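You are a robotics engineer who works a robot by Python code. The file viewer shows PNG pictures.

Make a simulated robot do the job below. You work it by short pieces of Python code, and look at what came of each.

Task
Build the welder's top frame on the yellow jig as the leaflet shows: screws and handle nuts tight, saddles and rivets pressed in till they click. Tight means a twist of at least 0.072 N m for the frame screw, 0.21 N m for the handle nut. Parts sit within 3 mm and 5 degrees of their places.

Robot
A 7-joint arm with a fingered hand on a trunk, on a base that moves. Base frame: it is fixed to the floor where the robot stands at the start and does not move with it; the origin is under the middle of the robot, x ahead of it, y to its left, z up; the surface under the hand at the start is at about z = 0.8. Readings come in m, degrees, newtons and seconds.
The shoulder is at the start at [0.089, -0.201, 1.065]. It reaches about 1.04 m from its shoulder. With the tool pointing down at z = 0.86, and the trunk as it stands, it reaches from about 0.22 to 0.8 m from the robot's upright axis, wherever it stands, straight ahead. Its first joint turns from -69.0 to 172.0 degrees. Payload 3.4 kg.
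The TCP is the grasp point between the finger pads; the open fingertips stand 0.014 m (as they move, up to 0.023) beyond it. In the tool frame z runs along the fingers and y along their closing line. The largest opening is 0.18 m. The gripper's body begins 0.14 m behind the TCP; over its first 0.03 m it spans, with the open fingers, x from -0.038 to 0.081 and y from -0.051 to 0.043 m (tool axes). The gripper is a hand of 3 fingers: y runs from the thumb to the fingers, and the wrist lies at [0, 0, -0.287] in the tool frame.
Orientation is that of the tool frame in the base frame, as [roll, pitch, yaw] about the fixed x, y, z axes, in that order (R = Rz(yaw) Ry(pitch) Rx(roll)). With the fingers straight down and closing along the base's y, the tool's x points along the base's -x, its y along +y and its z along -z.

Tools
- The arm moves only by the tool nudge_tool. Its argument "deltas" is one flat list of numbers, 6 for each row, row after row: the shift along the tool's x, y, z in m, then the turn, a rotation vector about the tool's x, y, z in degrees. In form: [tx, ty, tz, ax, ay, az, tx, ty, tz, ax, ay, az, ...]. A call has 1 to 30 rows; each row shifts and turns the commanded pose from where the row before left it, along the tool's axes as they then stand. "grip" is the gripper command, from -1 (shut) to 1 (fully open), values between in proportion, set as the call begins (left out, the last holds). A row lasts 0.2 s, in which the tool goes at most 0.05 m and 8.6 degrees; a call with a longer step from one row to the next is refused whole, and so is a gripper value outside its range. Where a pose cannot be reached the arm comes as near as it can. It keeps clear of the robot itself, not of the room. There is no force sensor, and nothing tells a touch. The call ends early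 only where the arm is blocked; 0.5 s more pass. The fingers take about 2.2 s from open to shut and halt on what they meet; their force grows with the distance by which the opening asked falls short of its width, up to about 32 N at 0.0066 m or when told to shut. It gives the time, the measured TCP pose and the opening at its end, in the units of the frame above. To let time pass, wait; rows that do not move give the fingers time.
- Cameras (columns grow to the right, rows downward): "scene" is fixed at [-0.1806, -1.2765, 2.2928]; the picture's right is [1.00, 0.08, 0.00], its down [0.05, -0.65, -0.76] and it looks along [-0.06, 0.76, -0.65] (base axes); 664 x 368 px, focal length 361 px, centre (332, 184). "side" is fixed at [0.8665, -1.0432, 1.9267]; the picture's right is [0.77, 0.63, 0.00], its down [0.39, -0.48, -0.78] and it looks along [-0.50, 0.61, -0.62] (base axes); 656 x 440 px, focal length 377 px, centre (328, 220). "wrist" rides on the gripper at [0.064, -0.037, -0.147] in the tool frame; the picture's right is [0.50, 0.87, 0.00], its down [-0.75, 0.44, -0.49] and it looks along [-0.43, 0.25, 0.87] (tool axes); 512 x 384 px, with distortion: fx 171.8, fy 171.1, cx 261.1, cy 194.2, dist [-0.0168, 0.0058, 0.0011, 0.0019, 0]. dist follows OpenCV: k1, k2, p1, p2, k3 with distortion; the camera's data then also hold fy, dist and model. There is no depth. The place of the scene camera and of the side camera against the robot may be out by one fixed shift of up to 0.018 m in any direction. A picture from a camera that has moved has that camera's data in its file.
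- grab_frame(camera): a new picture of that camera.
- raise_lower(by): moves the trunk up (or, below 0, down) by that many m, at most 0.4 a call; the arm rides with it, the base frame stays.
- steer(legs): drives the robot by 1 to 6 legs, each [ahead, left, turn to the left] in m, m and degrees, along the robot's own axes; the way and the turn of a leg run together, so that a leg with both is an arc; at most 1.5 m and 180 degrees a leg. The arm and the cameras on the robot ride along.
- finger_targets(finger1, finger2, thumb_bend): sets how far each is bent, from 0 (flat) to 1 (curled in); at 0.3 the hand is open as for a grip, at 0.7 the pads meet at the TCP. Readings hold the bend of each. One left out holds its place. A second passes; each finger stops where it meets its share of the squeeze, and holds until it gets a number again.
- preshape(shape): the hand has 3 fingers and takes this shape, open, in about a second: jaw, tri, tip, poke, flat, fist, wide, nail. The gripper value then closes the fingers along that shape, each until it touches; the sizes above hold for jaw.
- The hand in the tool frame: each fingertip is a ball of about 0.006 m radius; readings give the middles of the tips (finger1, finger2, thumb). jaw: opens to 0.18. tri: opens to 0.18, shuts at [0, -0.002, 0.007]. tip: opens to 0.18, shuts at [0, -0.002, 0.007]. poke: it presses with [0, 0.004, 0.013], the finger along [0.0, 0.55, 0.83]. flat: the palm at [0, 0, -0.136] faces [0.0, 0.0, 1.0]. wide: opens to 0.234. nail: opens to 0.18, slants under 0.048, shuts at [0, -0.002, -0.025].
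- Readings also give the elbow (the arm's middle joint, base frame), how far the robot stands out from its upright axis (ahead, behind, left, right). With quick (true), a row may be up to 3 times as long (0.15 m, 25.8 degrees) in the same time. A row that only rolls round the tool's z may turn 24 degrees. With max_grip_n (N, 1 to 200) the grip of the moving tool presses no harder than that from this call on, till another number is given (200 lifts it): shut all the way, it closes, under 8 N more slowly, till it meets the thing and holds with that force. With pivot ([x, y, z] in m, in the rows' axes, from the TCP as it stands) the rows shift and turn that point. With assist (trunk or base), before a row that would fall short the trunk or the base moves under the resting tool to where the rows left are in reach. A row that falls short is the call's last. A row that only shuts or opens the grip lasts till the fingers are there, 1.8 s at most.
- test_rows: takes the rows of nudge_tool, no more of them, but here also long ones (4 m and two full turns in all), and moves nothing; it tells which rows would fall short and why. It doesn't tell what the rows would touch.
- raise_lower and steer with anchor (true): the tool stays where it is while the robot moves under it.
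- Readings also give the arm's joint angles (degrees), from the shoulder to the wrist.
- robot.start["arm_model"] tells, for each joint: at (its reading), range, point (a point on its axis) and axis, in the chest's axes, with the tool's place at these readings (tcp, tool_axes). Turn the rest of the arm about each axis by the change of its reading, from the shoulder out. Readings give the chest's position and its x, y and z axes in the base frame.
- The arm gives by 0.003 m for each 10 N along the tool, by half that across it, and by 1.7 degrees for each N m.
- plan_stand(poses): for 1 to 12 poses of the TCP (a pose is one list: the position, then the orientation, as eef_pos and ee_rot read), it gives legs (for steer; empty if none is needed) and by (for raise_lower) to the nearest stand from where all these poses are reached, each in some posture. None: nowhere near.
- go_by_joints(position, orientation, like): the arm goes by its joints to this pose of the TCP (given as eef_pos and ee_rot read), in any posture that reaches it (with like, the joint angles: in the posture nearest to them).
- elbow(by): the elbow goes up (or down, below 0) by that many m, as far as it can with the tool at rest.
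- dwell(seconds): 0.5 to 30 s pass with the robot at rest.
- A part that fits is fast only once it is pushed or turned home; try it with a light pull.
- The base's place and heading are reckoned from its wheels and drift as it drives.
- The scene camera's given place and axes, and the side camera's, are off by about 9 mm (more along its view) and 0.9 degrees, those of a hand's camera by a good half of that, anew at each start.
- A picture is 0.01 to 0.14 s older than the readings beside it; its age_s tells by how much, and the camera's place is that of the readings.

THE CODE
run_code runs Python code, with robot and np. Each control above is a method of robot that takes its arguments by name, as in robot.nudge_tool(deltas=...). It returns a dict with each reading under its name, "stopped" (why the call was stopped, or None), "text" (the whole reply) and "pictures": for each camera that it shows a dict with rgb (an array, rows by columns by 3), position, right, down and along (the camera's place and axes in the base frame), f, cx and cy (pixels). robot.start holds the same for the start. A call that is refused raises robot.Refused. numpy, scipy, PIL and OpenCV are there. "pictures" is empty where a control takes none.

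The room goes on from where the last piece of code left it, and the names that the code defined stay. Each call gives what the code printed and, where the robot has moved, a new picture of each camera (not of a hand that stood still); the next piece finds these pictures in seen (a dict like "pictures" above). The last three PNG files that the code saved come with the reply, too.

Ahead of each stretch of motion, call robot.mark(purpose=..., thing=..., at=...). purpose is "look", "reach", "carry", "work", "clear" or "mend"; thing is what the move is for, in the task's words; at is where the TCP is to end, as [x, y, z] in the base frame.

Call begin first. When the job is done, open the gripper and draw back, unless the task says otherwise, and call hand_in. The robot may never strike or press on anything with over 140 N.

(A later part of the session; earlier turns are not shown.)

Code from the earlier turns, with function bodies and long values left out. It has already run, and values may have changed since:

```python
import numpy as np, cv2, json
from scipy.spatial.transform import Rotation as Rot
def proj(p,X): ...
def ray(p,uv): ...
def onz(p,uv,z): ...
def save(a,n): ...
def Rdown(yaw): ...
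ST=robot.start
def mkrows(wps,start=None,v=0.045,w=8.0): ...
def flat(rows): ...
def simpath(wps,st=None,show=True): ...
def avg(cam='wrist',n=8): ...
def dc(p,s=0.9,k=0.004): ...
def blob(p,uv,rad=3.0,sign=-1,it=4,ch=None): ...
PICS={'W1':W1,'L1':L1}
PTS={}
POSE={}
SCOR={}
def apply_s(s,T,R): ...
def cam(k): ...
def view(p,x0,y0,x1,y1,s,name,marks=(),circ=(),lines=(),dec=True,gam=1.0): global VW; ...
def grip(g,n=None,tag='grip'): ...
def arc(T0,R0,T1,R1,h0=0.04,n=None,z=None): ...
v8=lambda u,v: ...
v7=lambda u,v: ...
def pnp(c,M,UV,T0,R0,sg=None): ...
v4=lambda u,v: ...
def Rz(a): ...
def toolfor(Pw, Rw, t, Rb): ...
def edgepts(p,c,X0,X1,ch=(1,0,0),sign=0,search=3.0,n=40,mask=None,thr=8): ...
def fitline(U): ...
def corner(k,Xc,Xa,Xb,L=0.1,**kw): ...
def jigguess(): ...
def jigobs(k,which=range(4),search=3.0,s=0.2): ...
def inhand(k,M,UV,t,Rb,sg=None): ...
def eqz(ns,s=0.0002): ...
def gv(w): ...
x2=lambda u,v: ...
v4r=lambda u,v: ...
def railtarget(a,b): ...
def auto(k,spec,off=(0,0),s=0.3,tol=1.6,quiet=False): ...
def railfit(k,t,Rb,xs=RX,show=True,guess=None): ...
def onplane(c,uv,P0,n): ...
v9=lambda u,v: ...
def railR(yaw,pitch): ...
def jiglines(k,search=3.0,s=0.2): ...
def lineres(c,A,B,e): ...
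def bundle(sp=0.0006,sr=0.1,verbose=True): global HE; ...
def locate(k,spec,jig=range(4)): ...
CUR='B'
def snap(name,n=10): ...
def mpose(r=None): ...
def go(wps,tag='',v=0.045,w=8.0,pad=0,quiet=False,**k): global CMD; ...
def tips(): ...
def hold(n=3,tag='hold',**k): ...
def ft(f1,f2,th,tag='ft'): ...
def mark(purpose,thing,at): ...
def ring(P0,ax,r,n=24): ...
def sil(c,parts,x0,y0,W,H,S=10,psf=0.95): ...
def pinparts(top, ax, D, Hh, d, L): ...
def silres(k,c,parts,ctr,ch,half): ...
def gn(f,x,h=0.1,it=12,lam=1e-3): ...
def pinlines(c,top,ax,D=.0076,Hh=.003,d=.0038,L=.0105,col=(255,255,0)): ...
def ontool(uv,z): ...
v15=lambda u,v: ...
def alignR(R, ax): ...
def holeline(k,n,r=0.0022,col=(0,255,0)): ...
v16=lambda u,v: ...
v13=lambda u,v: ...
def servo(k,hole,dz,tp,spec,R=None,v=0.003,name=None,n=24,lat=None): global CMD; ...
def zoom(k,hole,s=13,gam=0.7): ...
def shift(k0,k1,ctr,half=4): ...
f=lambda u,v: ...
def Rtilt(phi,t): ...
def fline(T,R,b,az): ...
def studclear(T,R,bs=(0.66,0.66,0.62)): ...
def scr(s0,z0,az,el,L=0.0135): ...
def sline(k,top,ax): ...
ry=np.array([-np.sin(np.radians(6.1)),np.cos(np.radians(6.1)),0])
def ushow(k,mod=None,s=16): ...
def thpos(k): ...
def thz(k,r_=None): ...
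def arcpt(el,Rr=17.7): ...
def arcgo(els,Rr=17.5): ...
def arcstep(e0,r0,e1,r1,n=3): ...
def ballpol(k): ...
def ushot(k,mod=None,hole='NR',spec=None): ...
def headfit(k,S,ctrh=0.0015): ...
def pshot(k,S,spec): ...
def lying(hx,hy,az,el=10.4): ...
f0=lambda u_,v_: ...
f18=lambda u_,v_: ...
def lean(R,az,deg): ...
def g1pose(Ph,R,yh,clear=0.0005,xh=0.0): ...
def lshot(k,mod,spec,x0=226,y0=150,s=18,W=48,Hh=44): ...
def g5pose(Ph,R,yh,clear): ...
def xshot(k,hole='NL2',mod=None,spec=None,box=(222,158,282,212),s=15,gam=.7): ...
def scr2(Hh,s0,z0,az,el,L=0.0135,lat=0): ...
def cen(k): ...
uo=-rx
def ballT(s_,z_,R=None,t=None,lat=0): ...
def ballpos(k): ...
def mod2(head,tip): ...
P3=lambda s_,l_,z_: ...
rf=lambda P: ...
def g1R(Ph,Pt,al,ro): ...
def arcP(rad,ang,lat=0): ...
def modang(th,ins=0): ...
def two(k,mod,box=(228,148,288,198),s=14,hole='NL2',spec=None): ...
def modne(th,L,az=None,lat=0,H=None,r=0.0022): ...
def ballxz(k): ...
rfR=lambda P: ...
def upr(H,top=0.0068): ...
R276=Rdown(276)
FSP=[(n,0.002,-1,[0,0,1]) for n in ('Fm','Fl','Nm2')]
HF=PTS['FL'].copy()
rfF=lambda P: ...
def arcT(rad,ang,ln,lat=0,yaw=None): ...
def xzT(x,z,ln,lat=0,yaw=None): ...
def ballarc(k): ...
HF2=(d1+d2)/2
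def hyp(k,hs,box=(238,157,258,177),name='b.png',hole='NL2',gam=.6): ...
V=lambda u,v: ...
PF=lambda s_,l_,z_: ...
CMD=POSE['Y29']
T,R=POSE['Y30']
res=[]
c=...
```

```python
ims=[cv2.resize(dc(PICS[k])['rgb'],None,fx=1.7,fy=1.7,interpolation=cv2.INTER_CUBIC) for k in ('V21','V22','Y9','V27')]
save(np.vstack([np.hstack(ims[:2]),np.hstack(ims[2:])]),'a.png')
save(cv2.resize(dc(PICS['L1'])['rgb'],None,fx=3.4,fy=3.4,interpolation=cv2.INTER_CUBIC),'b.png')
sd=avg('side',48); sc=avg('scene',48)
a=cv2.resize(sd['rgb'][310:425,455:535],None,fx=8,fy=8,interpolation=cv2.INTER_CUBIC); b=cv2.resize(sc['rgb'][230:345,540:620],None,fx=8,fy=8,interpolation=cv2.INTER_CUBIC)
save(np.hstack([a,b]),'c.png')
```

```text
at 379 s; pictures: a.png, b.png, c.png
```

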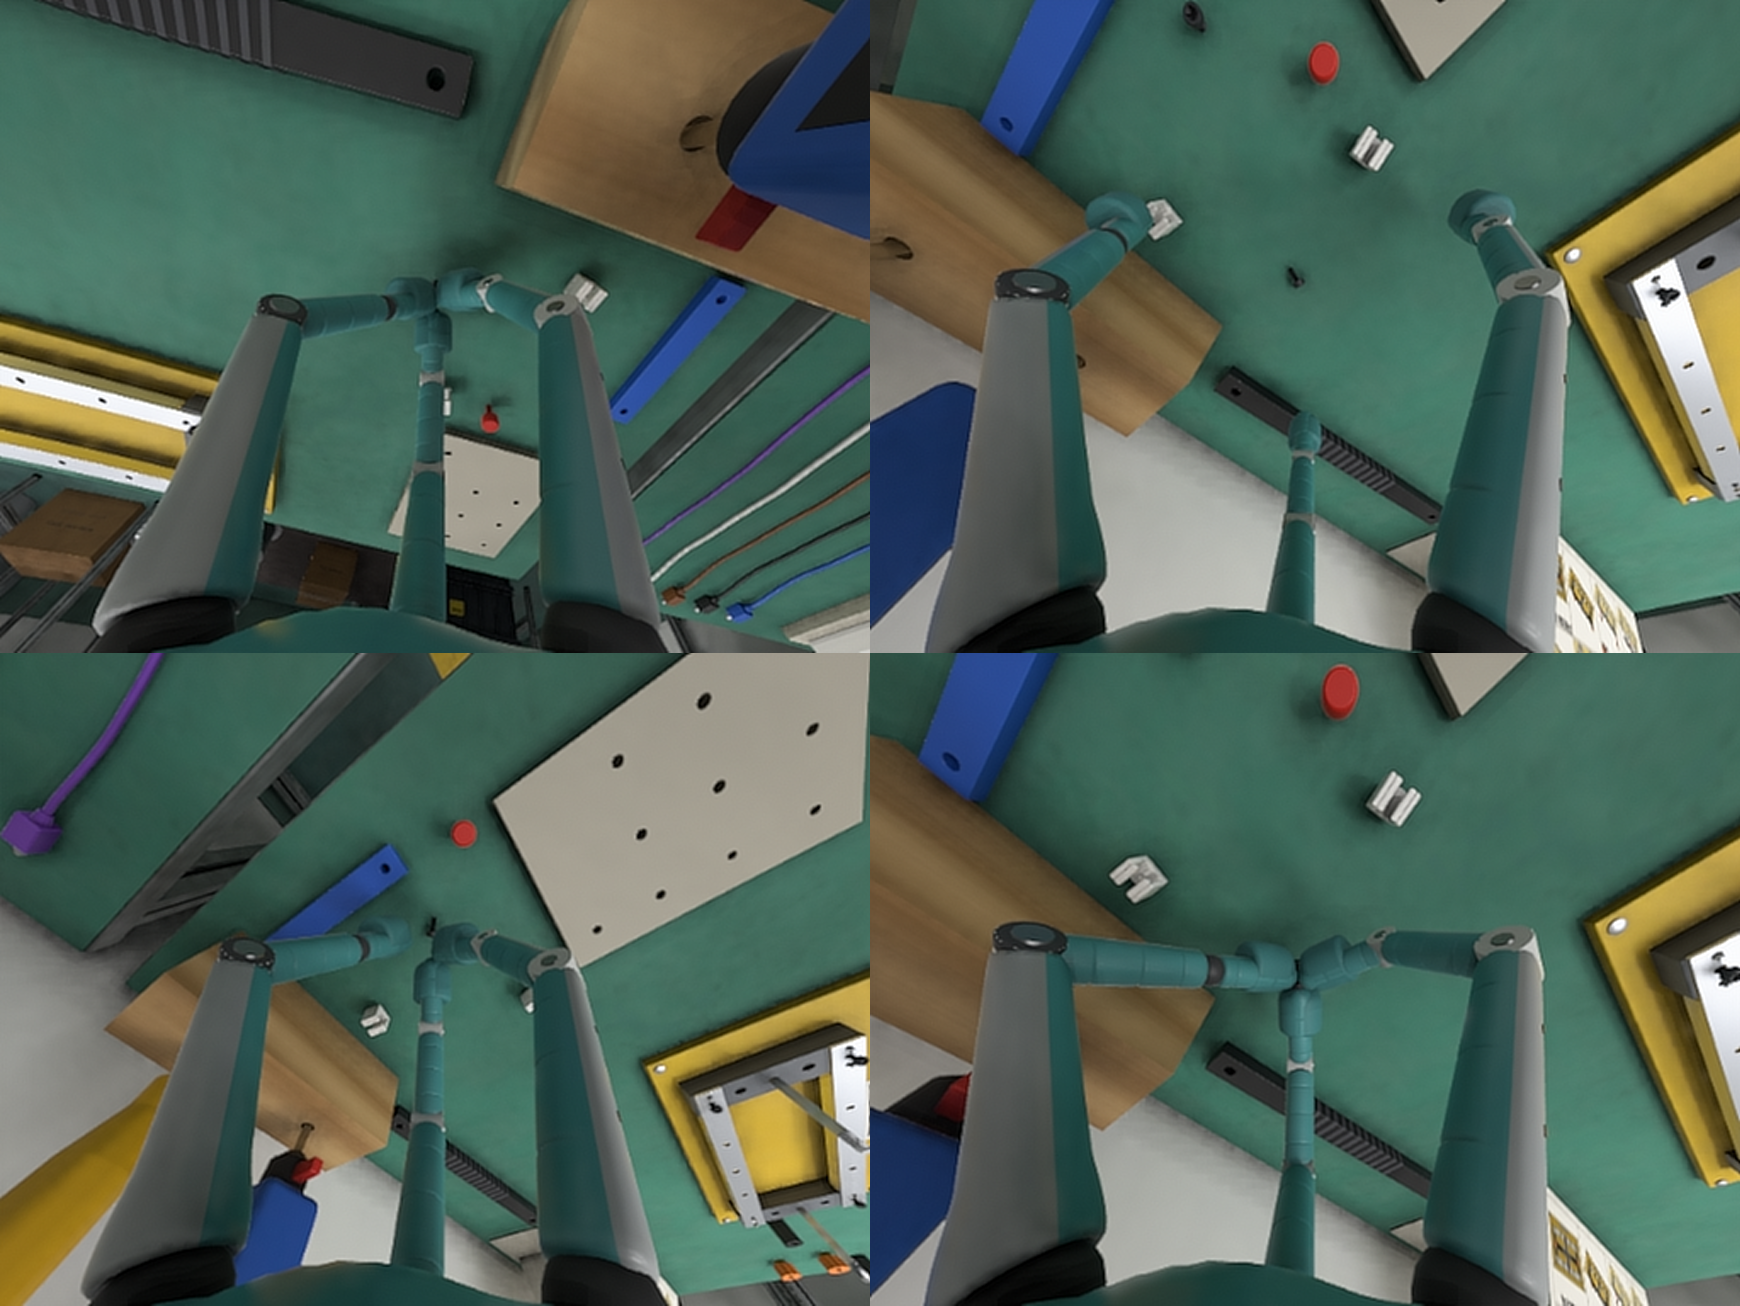

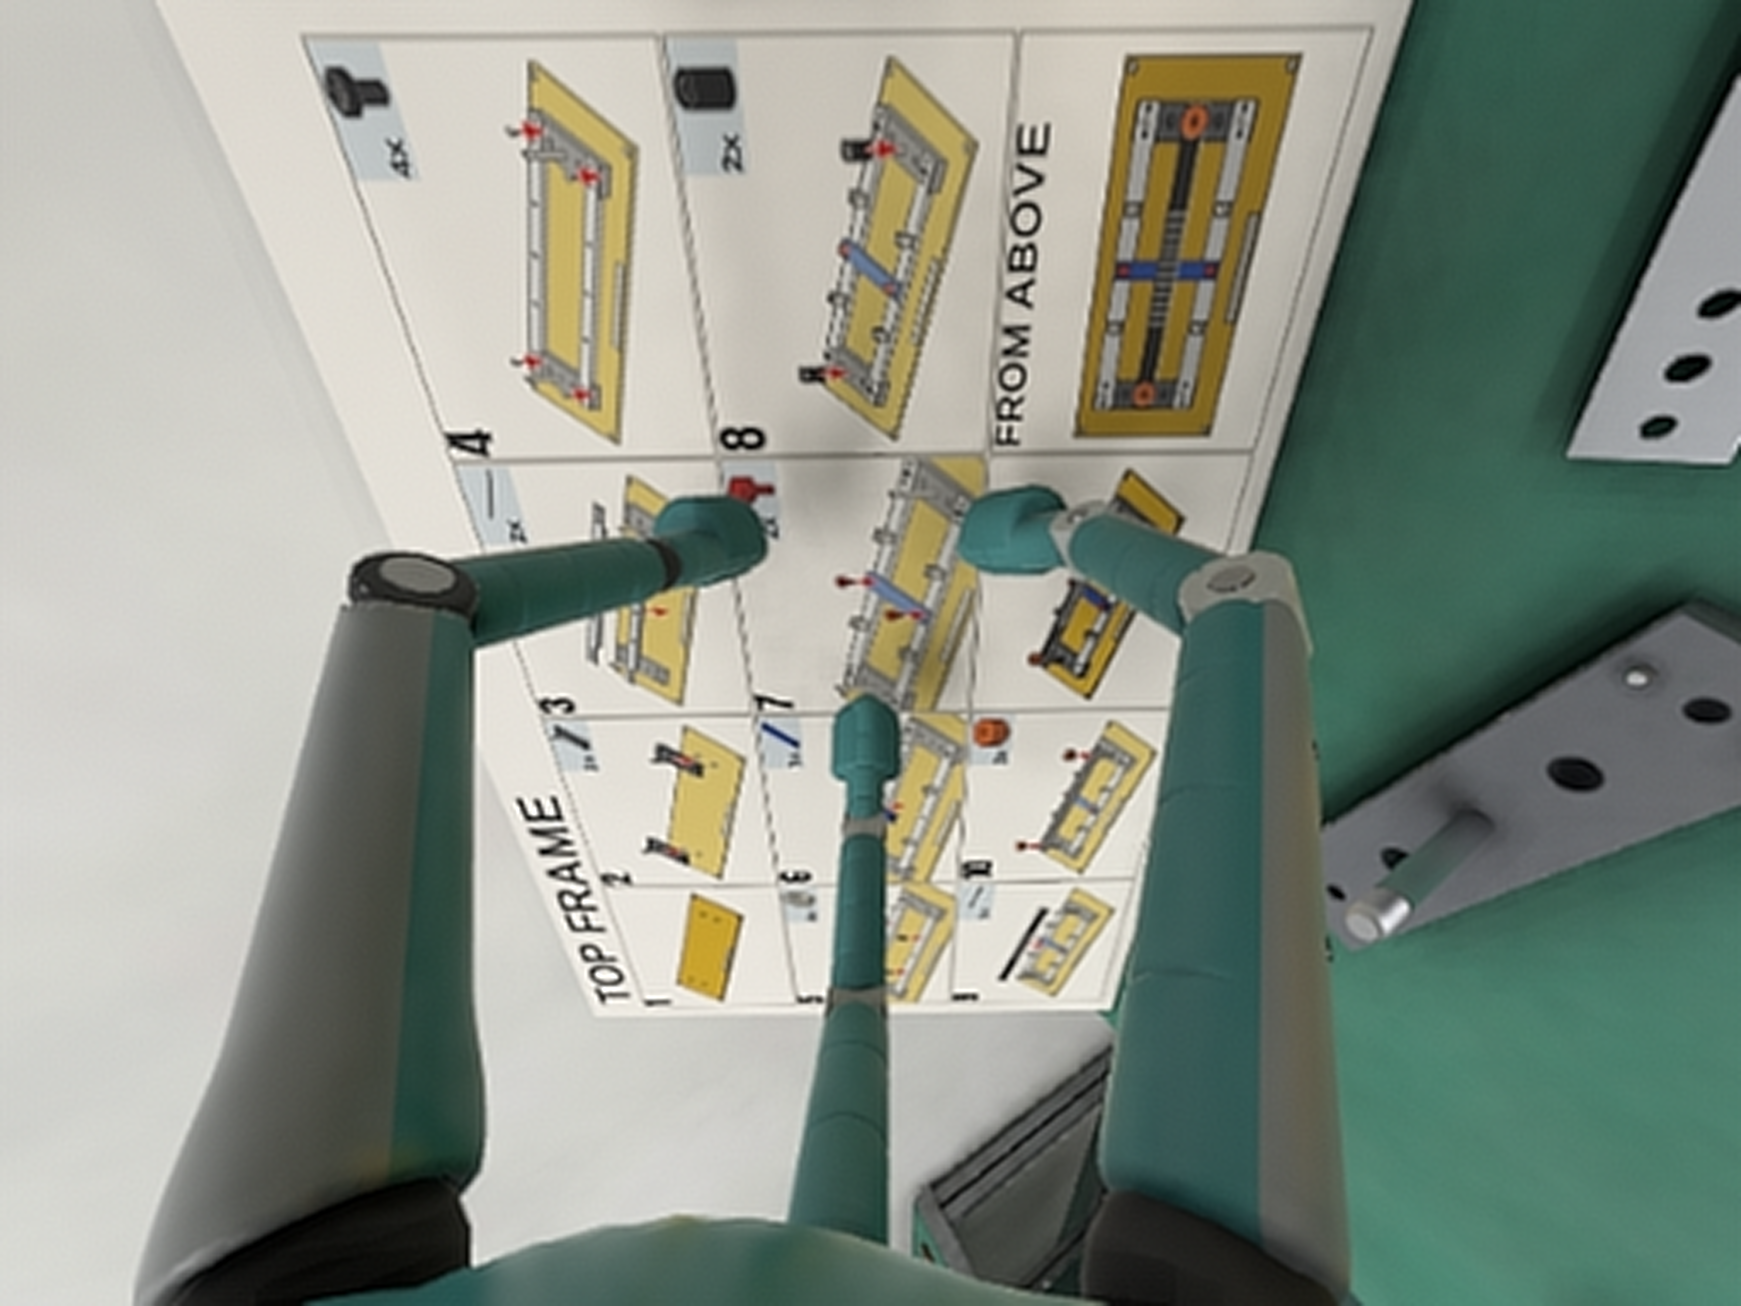

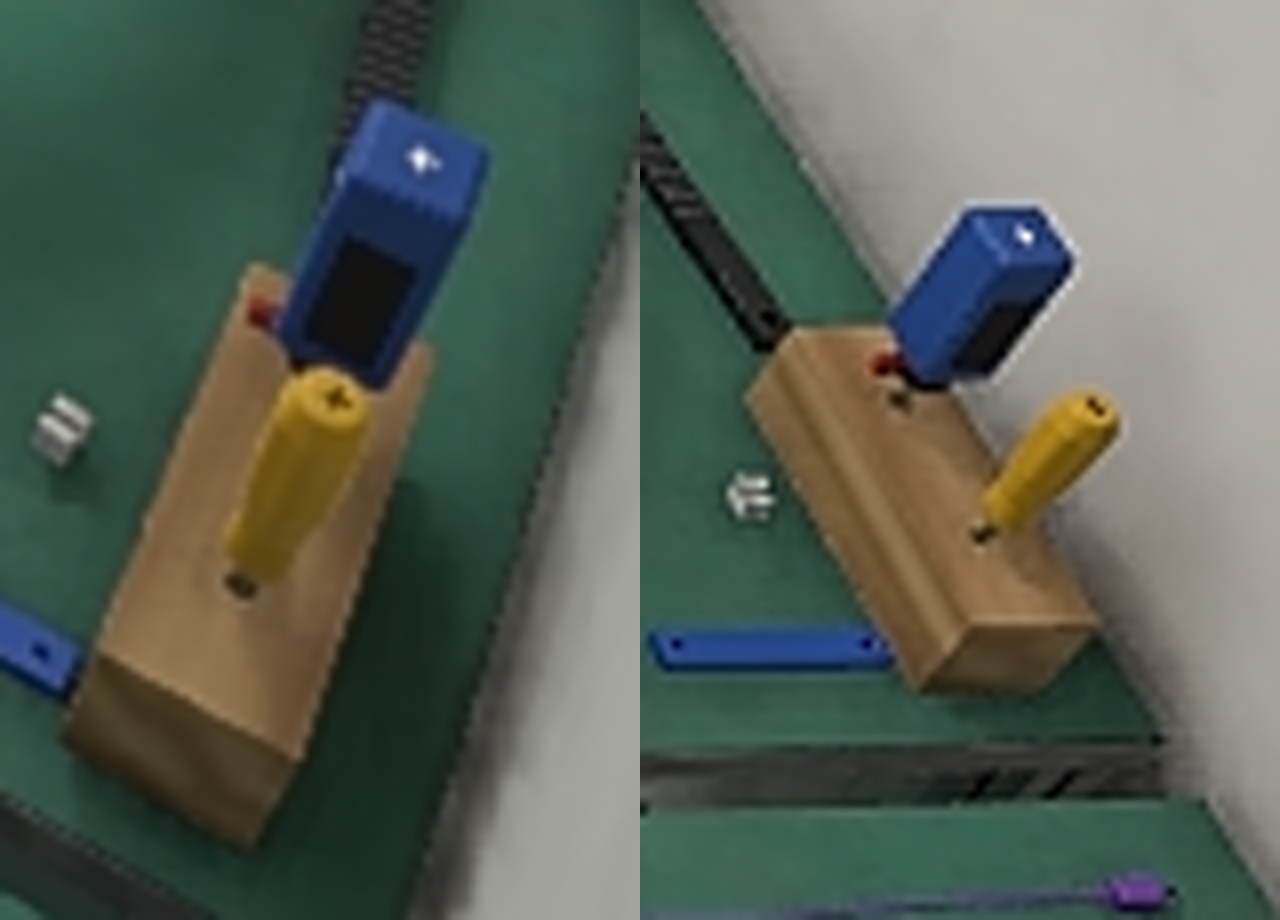

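```python
ims=[]
for k,box in (('Y9',(140,275,210,335)),('Y13',(140,310,215,374)),('X15',(450,330,510,381)),('U18',(430,215,490,266)),('Y5',(0,150,60,215)),('V2',(0,50,100,135))):
    a=view(PICS[k],*box,10,None,gam=.7); a=cv2.resize(a,(560,480),interpolation=cv2.INTER_AREA); cv2.putText(a,k,(5,25),0,.8,(255,255,255),2); ims.append(a)
save(np.vstack([np.hstack(ims[:3]),np.hstack(ims[3:])]),'a.png')
ims=[cv2.resize(dc(PICS[k])['rgb'],None,fx=1.7,fy=1.7,interpolation=cv2.INTER_CUBIC) for k in ('V0','V10','V15','V18')]
save(np.vstack([np.hstack(ims[:2]),np.hstack(ims[2:])]),'b.png')
```

```text
at 379 s; pictures: a.png, b.png
```

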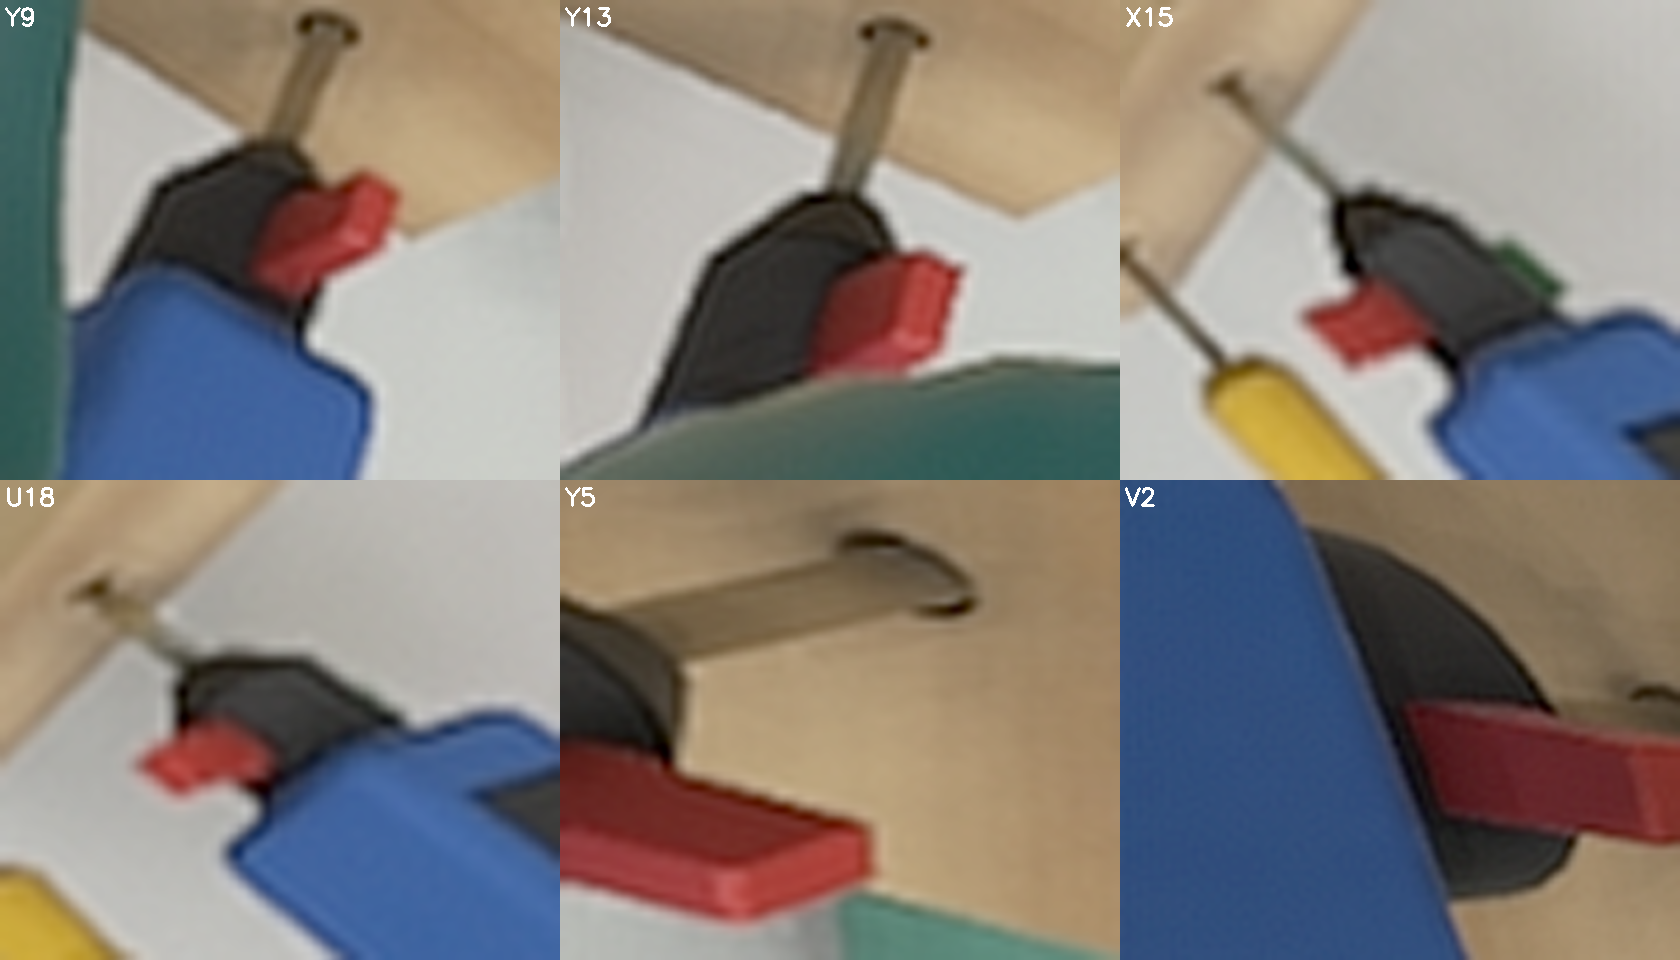

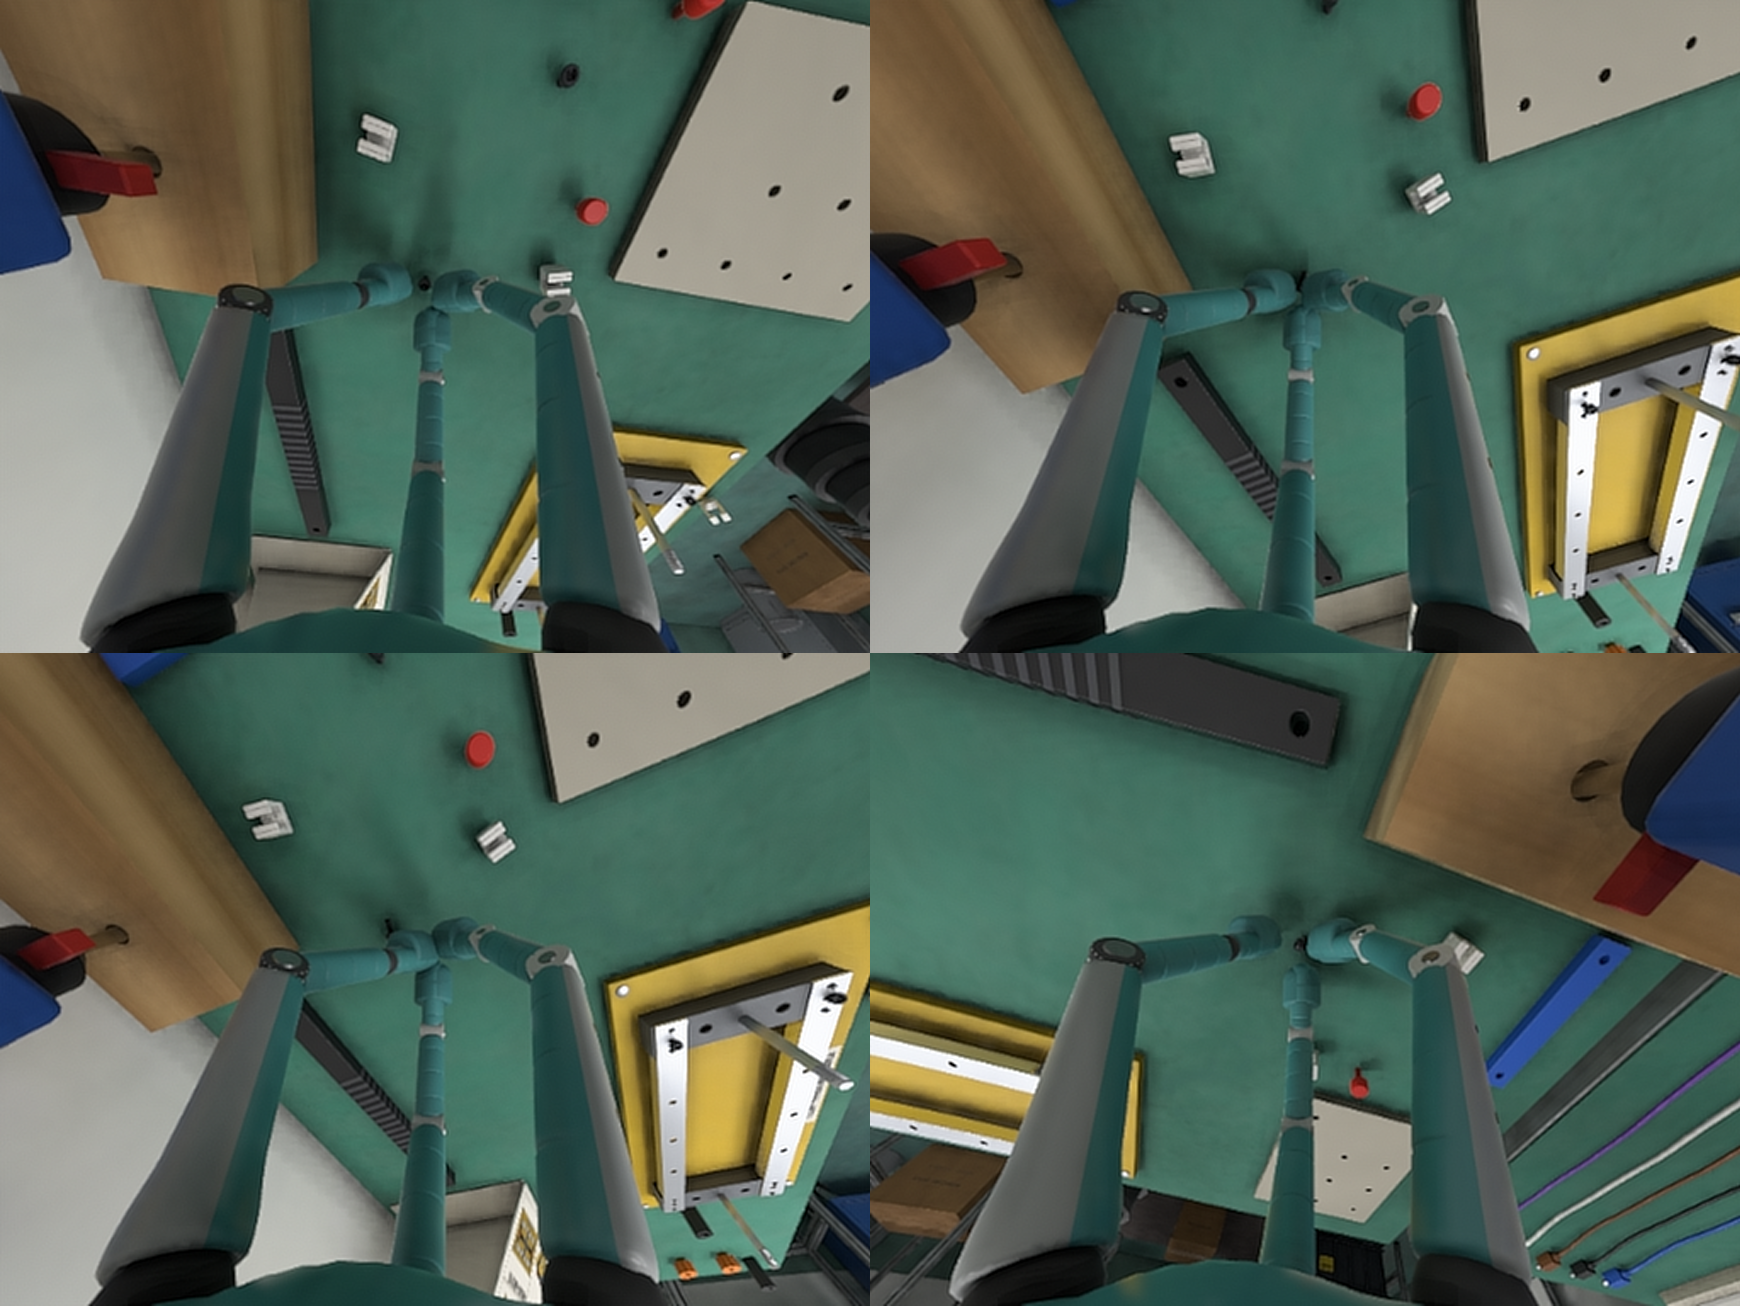

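```python
def drvlines(c,B,Rm,hx,hy,z0,z1,col=(255,255,0),tip=-0.05):
    L=[]; P=lambda x,y,z:B+Rm@np.array([x,y,z])
    seg=lambda a,b:proj(c,np.linspace(a,b,12))
    cs=[(hx,hy),(-hx,hy),(-hx,-hy),(hx,-hy)]
    for i in range(4):
        a,b=cs[i],cs[(i+1)%4]
        for s in (seg(P(*a,z0),P(*b,z0)),seg(P(*a,z1),P(*b,z1)),seg(P(*a,z0),P(*a,z1))):
            s=s[(s[:,0]>-300)&(s[:,0]<900)&(np.abs(s[:,1])<900)]
            if len(s)>1: L.append((s,col))
    L.append((seg(P(0,0,tip),P(0,0,z0)),(0,255,255)))
    return L
B0=np.array([.8531,-.2324,.871])
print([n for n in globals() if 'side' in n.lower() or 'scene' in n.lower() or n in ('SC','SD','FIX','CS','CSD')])
def dshow(par,ks=(('Y9',(110,265,230,384)),('X15',(440,325,512,384)),('U18',(425,205,512,292)),('V2',(0,20,160,180)),('V10',(0,100,130,230)),('V18',(380,0,512,132)),('V22',(0,190,140,384)),('V27',(0,220,130,384)))):
    Rm=Rot.from_euler('xyz',par[:3],degrees=True).as_matrix(); ims=[]
    for k,box in ks:
        a=view(PICS[k],*box,8,None,gam=.8,lines=drvlines(cam(k),B0,Rm,*par[3:])); a=cv2.resize(a,(440,440),interpolation=cv2.INTER_AREA); cv2.putText(a,k,(5,25),0,.8,(255,255,255),2); ims.append(a)
    save(np.vstack([np.hstack(ims[:4]),np.hstack(ims[4:])]),'a.png')
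dshow([0,0,3,.023,.019,.06,.16])
```

```text
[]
at 379 s; pictures: a.png
```

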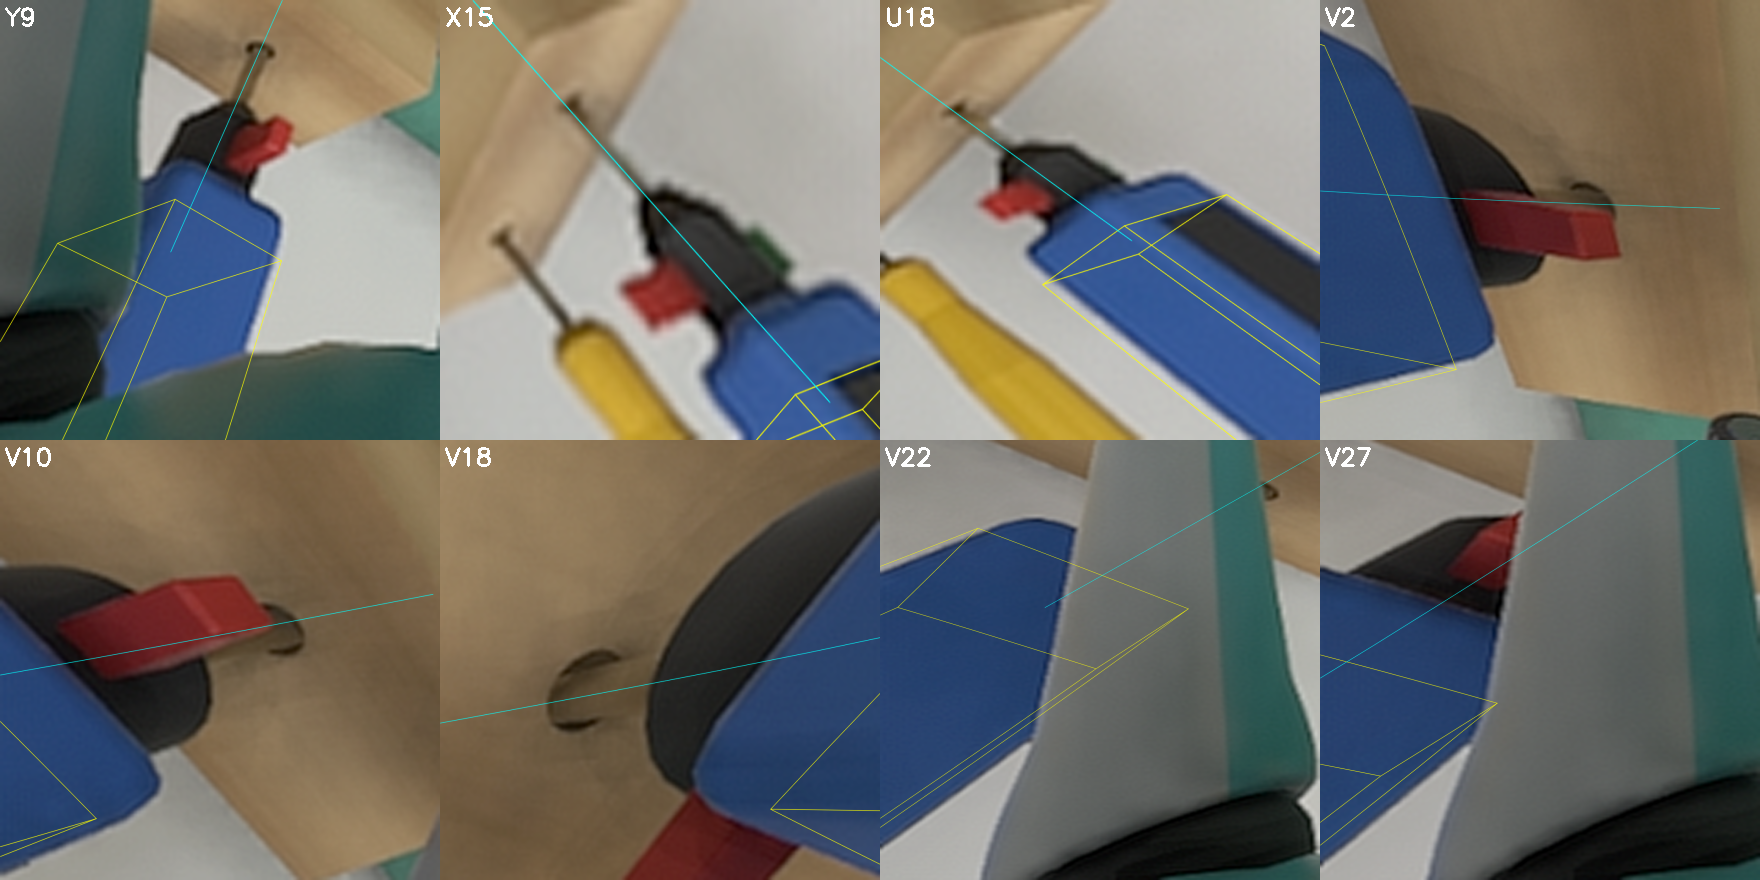

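```python
from scipy.optimize import least_squares
from scipy import ndimage as ndi
def bluemask(im):
    im=im.astype(float); return (im[...,2]>im[...,0]*1.5+10)&(im[...,2]>im[...,1]*1.3)
def bgmask(im):
    im=im.astype(float); wall=(np.abs(im[...,0]-im[...,2])<22)&(im.min(-1)>135); wood=(im[...,0]>im[...,2]*1.3)&(im[...,0]>80)&(im[...,1]>im[...,0]*0.6)&(im[...,2]>im[...,0]*0.35); return wall|wood
RAYS=[]
for k in ('Y9','X15','U18','V2','V0','V10','V18','V21','V22','V27','X10','X6','V15'):
    c=cam(k); im=PICS[k]['rgb']; m=bluemask(im); lab,n=ndi.label(m); 
    pts=proj(c,np.array([B0+[0,0,z] for z in np.linspace(.05,.15,30)])); ids=set()
    for u,v in pts:
        if 0<=u<511 and 0<=v<383 and lab[int(v),int(u)]: ids.add(lab[int(v),int(u)])
    if not ids: 
        big=[i for i in range(1,n+1) if (lab==i).sum()>1500]; ids=set(i for i in big if np.linalg.norm(np.array(ndi.center_of_mass(lab==i))[::-1]-pts[0])<150)
    m=np.isin(lab,list(ids)); bg=ndi.binary_dilation(ndi.binary_erosion(bgmask(im),iterations=1),iterations=3)
    cs,_=cv2.findContours(m.astype(np.uint8),cv2.RETR_EXTERNAL,cv2.CHAIN_APPROX_NONE); e=[p for cc in cs for p in cc[:,0] if 2<p[0]<509 and 2<p[1]<381 and bg[p[1],p[0]]]
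    e=e[::max(1,len(e)//40)]; print(k,len(e),end='; ')
    for p in e: RAYS.append((c['position'],ray(c,p.astype(float))))
RO=np.array([r[0] for r in RAYS]); RD=np.array([r[1] for r in RAYS])
def boxres(x,RO=RO,RD=RD):
    Rm=Rot.from_euler('xyz',x[:3],degrees=True).as_matrix(); hx,hy,z0,z1,rr=x[3:8]*1e-3
    t0=((B0+[0,0,.08]-RO)*RD).sum(1); t=t0[:,None]+np.linspace(-.1,.1,400)[None]
    P=(RO[:,None]+RD[:,None]*t[...,None]-B0-np.r_[x[8:10],0]*1e-3)@Rm; P[...,2]-=(z0+z1)/2
    q=np.abs(P)-(np.array([hx,hy,(z1-z0)/2])-rr); d=np.linalg.norm(np.maximum(q,0),axis=-1)+np.minimum(q.max(-1),0)-rr
    return np.r_[d.min(1)/np.maximum(t0,.1)*171,(x[6]-160)/5,x[8:10]/1.0]
f=least_squares(boxres,[0,0,3,23,19,48,160,5,0,0],loss='soft_l1',diff_step=None,x_scale=1.0); print(np.round(f.x,1),np.round(np.percentile(np.abs(f.fun),[50,80,95]),2))
xd=f.x.copy(); dshow([*xd[:3],*(xd[3:7]*1e-3)])
ims=[]
for p,box in ((sd,(455,310,535,425)),(sc,(540,230,620,345))):
    ims.append(view(p,*box,8,None,dec=False,lines=drvlines(p,B0,Rot.from_euler('xyz',xd[:3],degrees=True).as_matrix(),*(xd[3:7]*1e-3),tip=0)))
save(np.hstack(ims),'b.png')
```

```text
Y9 29; X15 5; U18 32; V2 21; V0 10; V10 0; V18 0; V21 0; V22 0; V27 0; X10 17; X6 17; V15 0; [ 4.00e-01 -1.00e-01  1.90e+01  1.57e+01  2.51e+01  4.68e+01  1.60e+02
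  7.80e+00 -0.00e+00  1.00e-01] [0.15 0.27 0.61]
at 379 s; pictures: a.png, b.png
```

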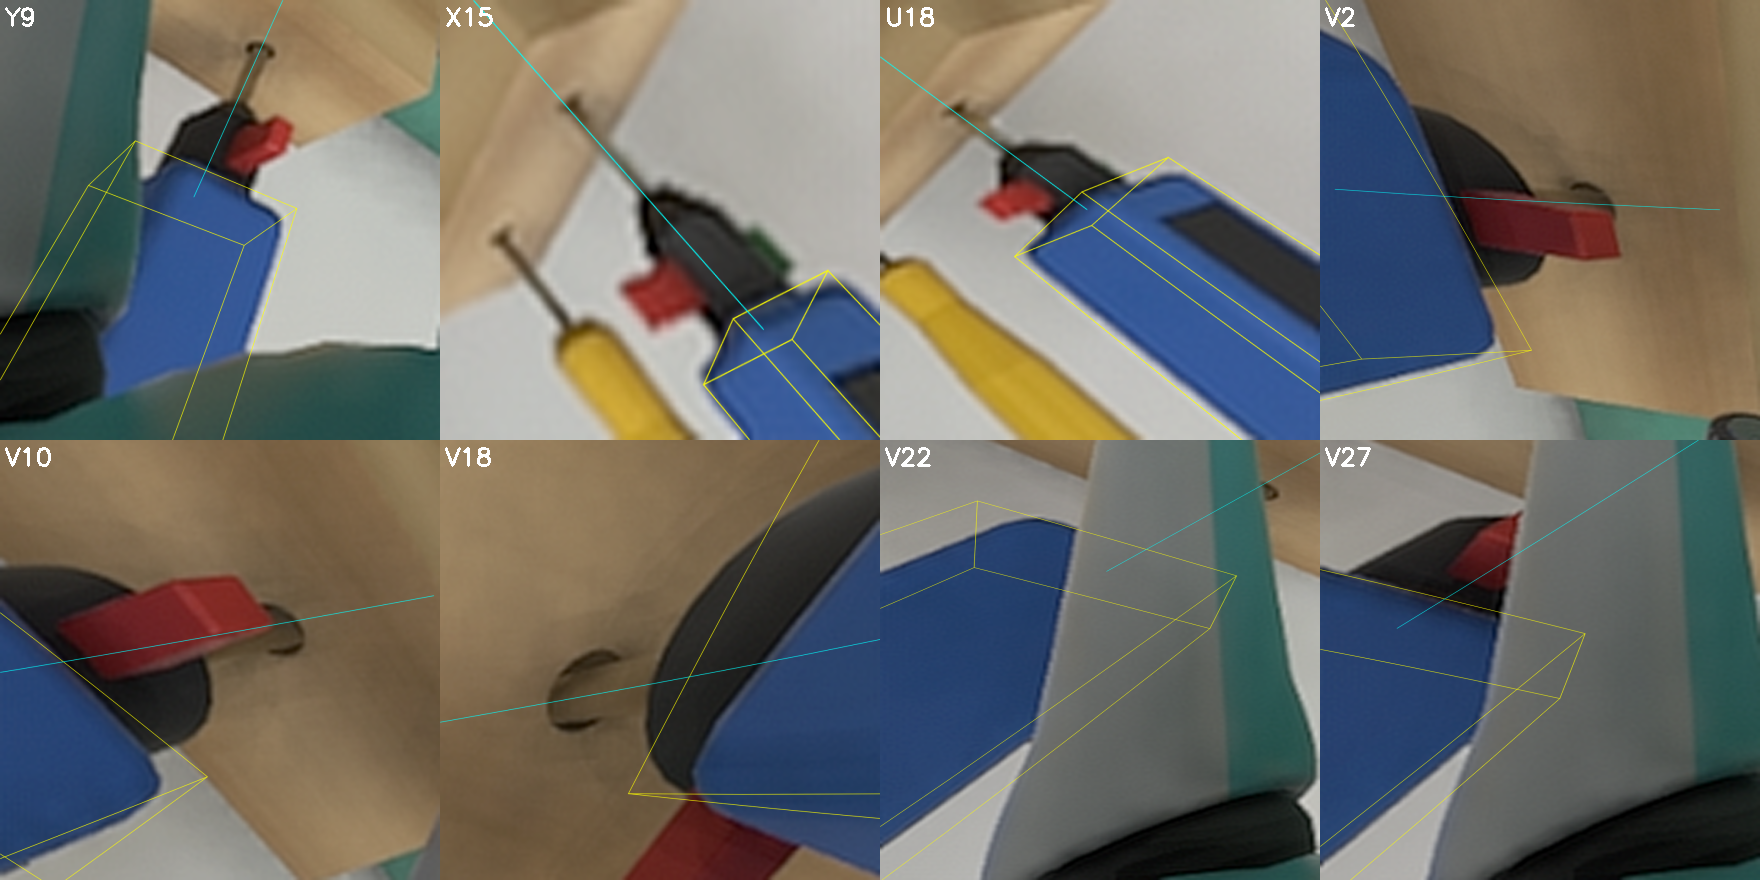

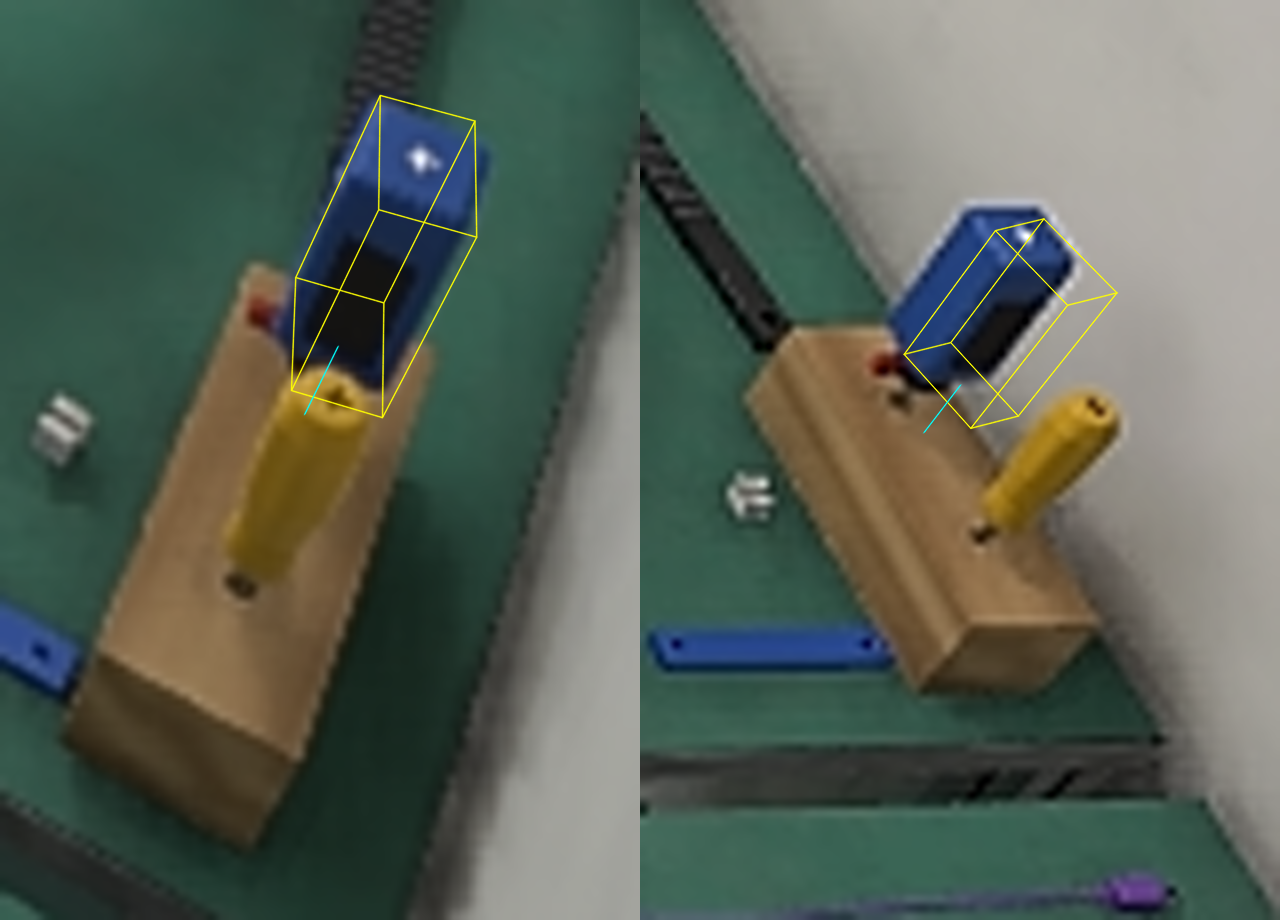

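```python
RD7=lean(Rdown(91),181,7)
def unmap(T,R):
    x=SCOR[CUR]; T0,R0=apply_s(x,np.zeros(3),np.eye(3)); return R0.T@(T-T0),R0.T@R
def pz(T,R):
    T,R=unmap(np.array(T,float),R); return [*np.round(T,4).tolist(),*np.round(Rot.from_matrix(R).as_euler('xyz',degrees=True),2).tolist()]
Pd=[pz([.848,-.2324,1.03],RD7),pz([.853,-.2324,.942],RD7)]
Ps=[pz(PTS[n]+[0,0,.135],RD7) for n in ('FR','NR2','NL2','FL2')]
for name,P in (('driver',Pd),('screws',Ps),('all',Pd+Ps)):
    print(name,robot.plan_stand(poses=P)['text'])
CMD=POSE['Y31']; T,R=CMD
wps=[(T+[0,0,.02],R276),(T+[.06,-.1,.15],Rdown(330)),(np.array([.7,-.1,1.03]),lean(Rdown(40),181,5)),(np.array([.848,-.2324,1.03]),RD7),(np.array([.853,-.2324,.942]),RD7)]
rows,_=mkrows(wps,v=1,w=180); print(robot.test_rows(deltas=flat(rows))['text'])
print(ST['text'] if 'text' in ST else ST)
print([(j['range'],j['at']) for j in robot.start['arm_model']['joints']] if 'joints' in robot.start['arm_model'] else robot.start['arm_model'])
```

```text
driver legs: [[0.15, -0.075, 0.0]]
by: 0.0
screws legs: []
by: 0.0
all legs: [[0.075, -0.15, 0.0]]
by: 0.0
would fall short: row 4, 5 (row 4: joint 7 at its end (1 is at the shoulder); short by 0.015 m and 4.0 degrees; another posture of the arm reaches the last pose; with assist the robot looks for a place from which the rows are in reach)
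fingertips at the last pose, as now bent (base frame): [[0.859, -0.228, 0.935], [0.859, -0.254, 0.935], [0.832, -0.241, 0.932]]
time: 378.8
eef_pos: [0.5236, 0.2183, 0.8444]
ee_rot: [179.9, -0.3, -84.0]
gripper_width: 0.0147
shape: fingers
bend: [0.66, 0.66, 0.64]
fingertips: [[0.0128, 0.007, 0.0072], [-0.013, 0.0066, 0.007], [0.0002, -0.0194, 0.0071]]
joint angles: [112.4, 49.8, -92.6, 94.8, -84.0, 94.3, 81.1]
elbow: [0.5321, -0.135, 1.1066]
trunk travel left (down, up): [-0.178, 0.365]
robot x, y, heading: [-0.0471, -0.0225, 42.2]
stands out: [0.684, 0.283, 0.254, 0.553]
chest position: [0.0085, 0.0243, 1.0707]
chest axes: [[0.7226, 0.651, -0.2324], [-0.6685, 0.7437, 0.0045], [0.1757, 0.1521, 0.9726]]
{'at': [28.07, 126.98, 9.31, 104.88, -47.86, 102.37, 107.85], 'range': [[-66.0, 170.0], [-23.0, 147.0], [-147.0, 147.0], [2.0, 144.0], [-164.0, 164.0], [-115.0, 115.0], [-172.0, 172.0]], 'point': [[0.0169, -0.1203, 0.0007], [0.0168, -0.1953, 0.0011], [-0.0161, -0.2871, 0.0628], [-0.067, -0.4983, 0.2253], [0.0279, -0.488, 0.2948], [0.2148, -0.3522, 0.3917], [0.2277, -0.3528, 0.3382]], 'axis': [[-0.0012, -1.0, 0.0052], [-0.8812, -0.0014, -0.4728], [-0.2854, -0.7957, 0.5342], [-0.5146, 0.5975, 0.615], [0.8547, 0.3004, 0.4233], [-0.2947, 0.9522, -0.0807], [0.2342, -0.0099, -0.9721]], 'slides': [False, False, False, False, False, False, False], 'tcp': [0.2821, -0.3551, 0.1125], 'tool_axes': [[-0.9722, 0.0013, -0.2343], [0.0036, 0.9999, -0.0094], [0.2342, -0.0099, -0.9721]]}
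at 379 s; pictures: scene, wrist, side
```

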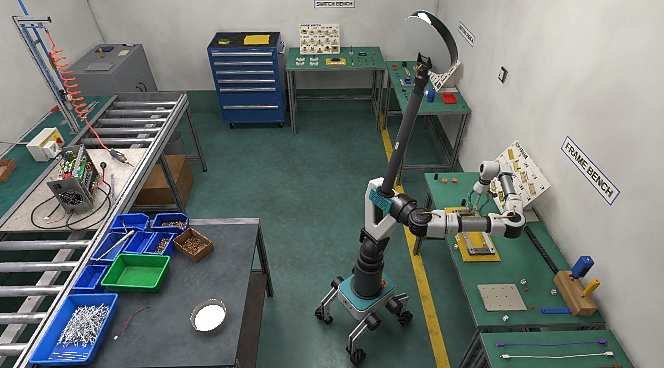

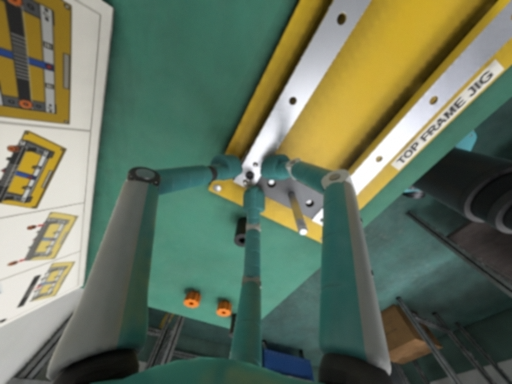

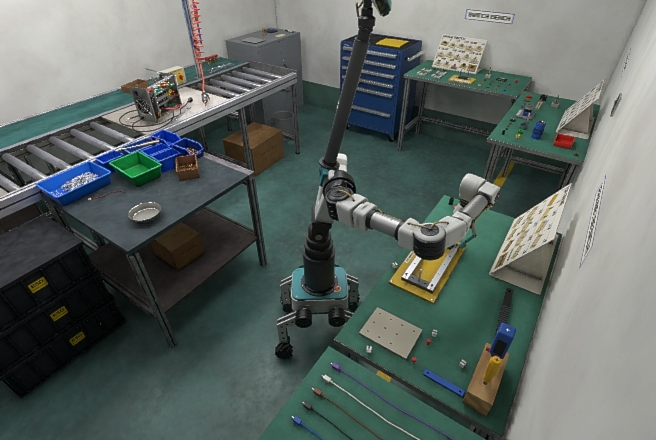

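```python
for ln in (7,12):
  RD7=lean(Rdown(121),178,ln)
  for top in ([.845,-.2324,1.03],[.80,-.215,1.03],[.853,-.2324,1.0]):
    wps=[(T+[0,0,.02],R276),(T+[.06,-.1,.15],Rdown(240)),(np.array([.7,-.1,1.03]),lean(Rdown(170),178,5)),(np.array(top),RD7),(np.array([.853,-.2324,.942]),RD7)]
    rows,_=mkrows(wps,v=1,w=180); print(ln,top,robot.test_rows(deltas=flat(rows))['text'].split('\n')[0])
o=simpath(wps)
```

```text
7 [0.845, -0.2324, 1.03] every row is in reach
7 [0.8, -0.215, 1.03] every row is in reach
7 [0.853, -0.2324, 1.0] every row is in reach
12 [0.845, -0.2324, 1.03] every row is in reach
12 [0.8, -0.215, 1.03] every row is in reach
12 [0.853, -0.2324, 1.0] every row is in reach
[113  49 -92  93 -83  95  80] 0.0
[124  58 -91  89 -79 107  99] 0.0
[130  67 -91  87 -82 113 116] 0.0
[140  75 -99  82 -87 115 131] 0.0
[ 153   78 -112   71  -93  113  143] 0.0
[ 151   77 -113   54  -99  105  153] 0.0
[ 144   79 -115   50  -97   95  159] 0.0
at 379 s; pictures: scene, wrist, side
```

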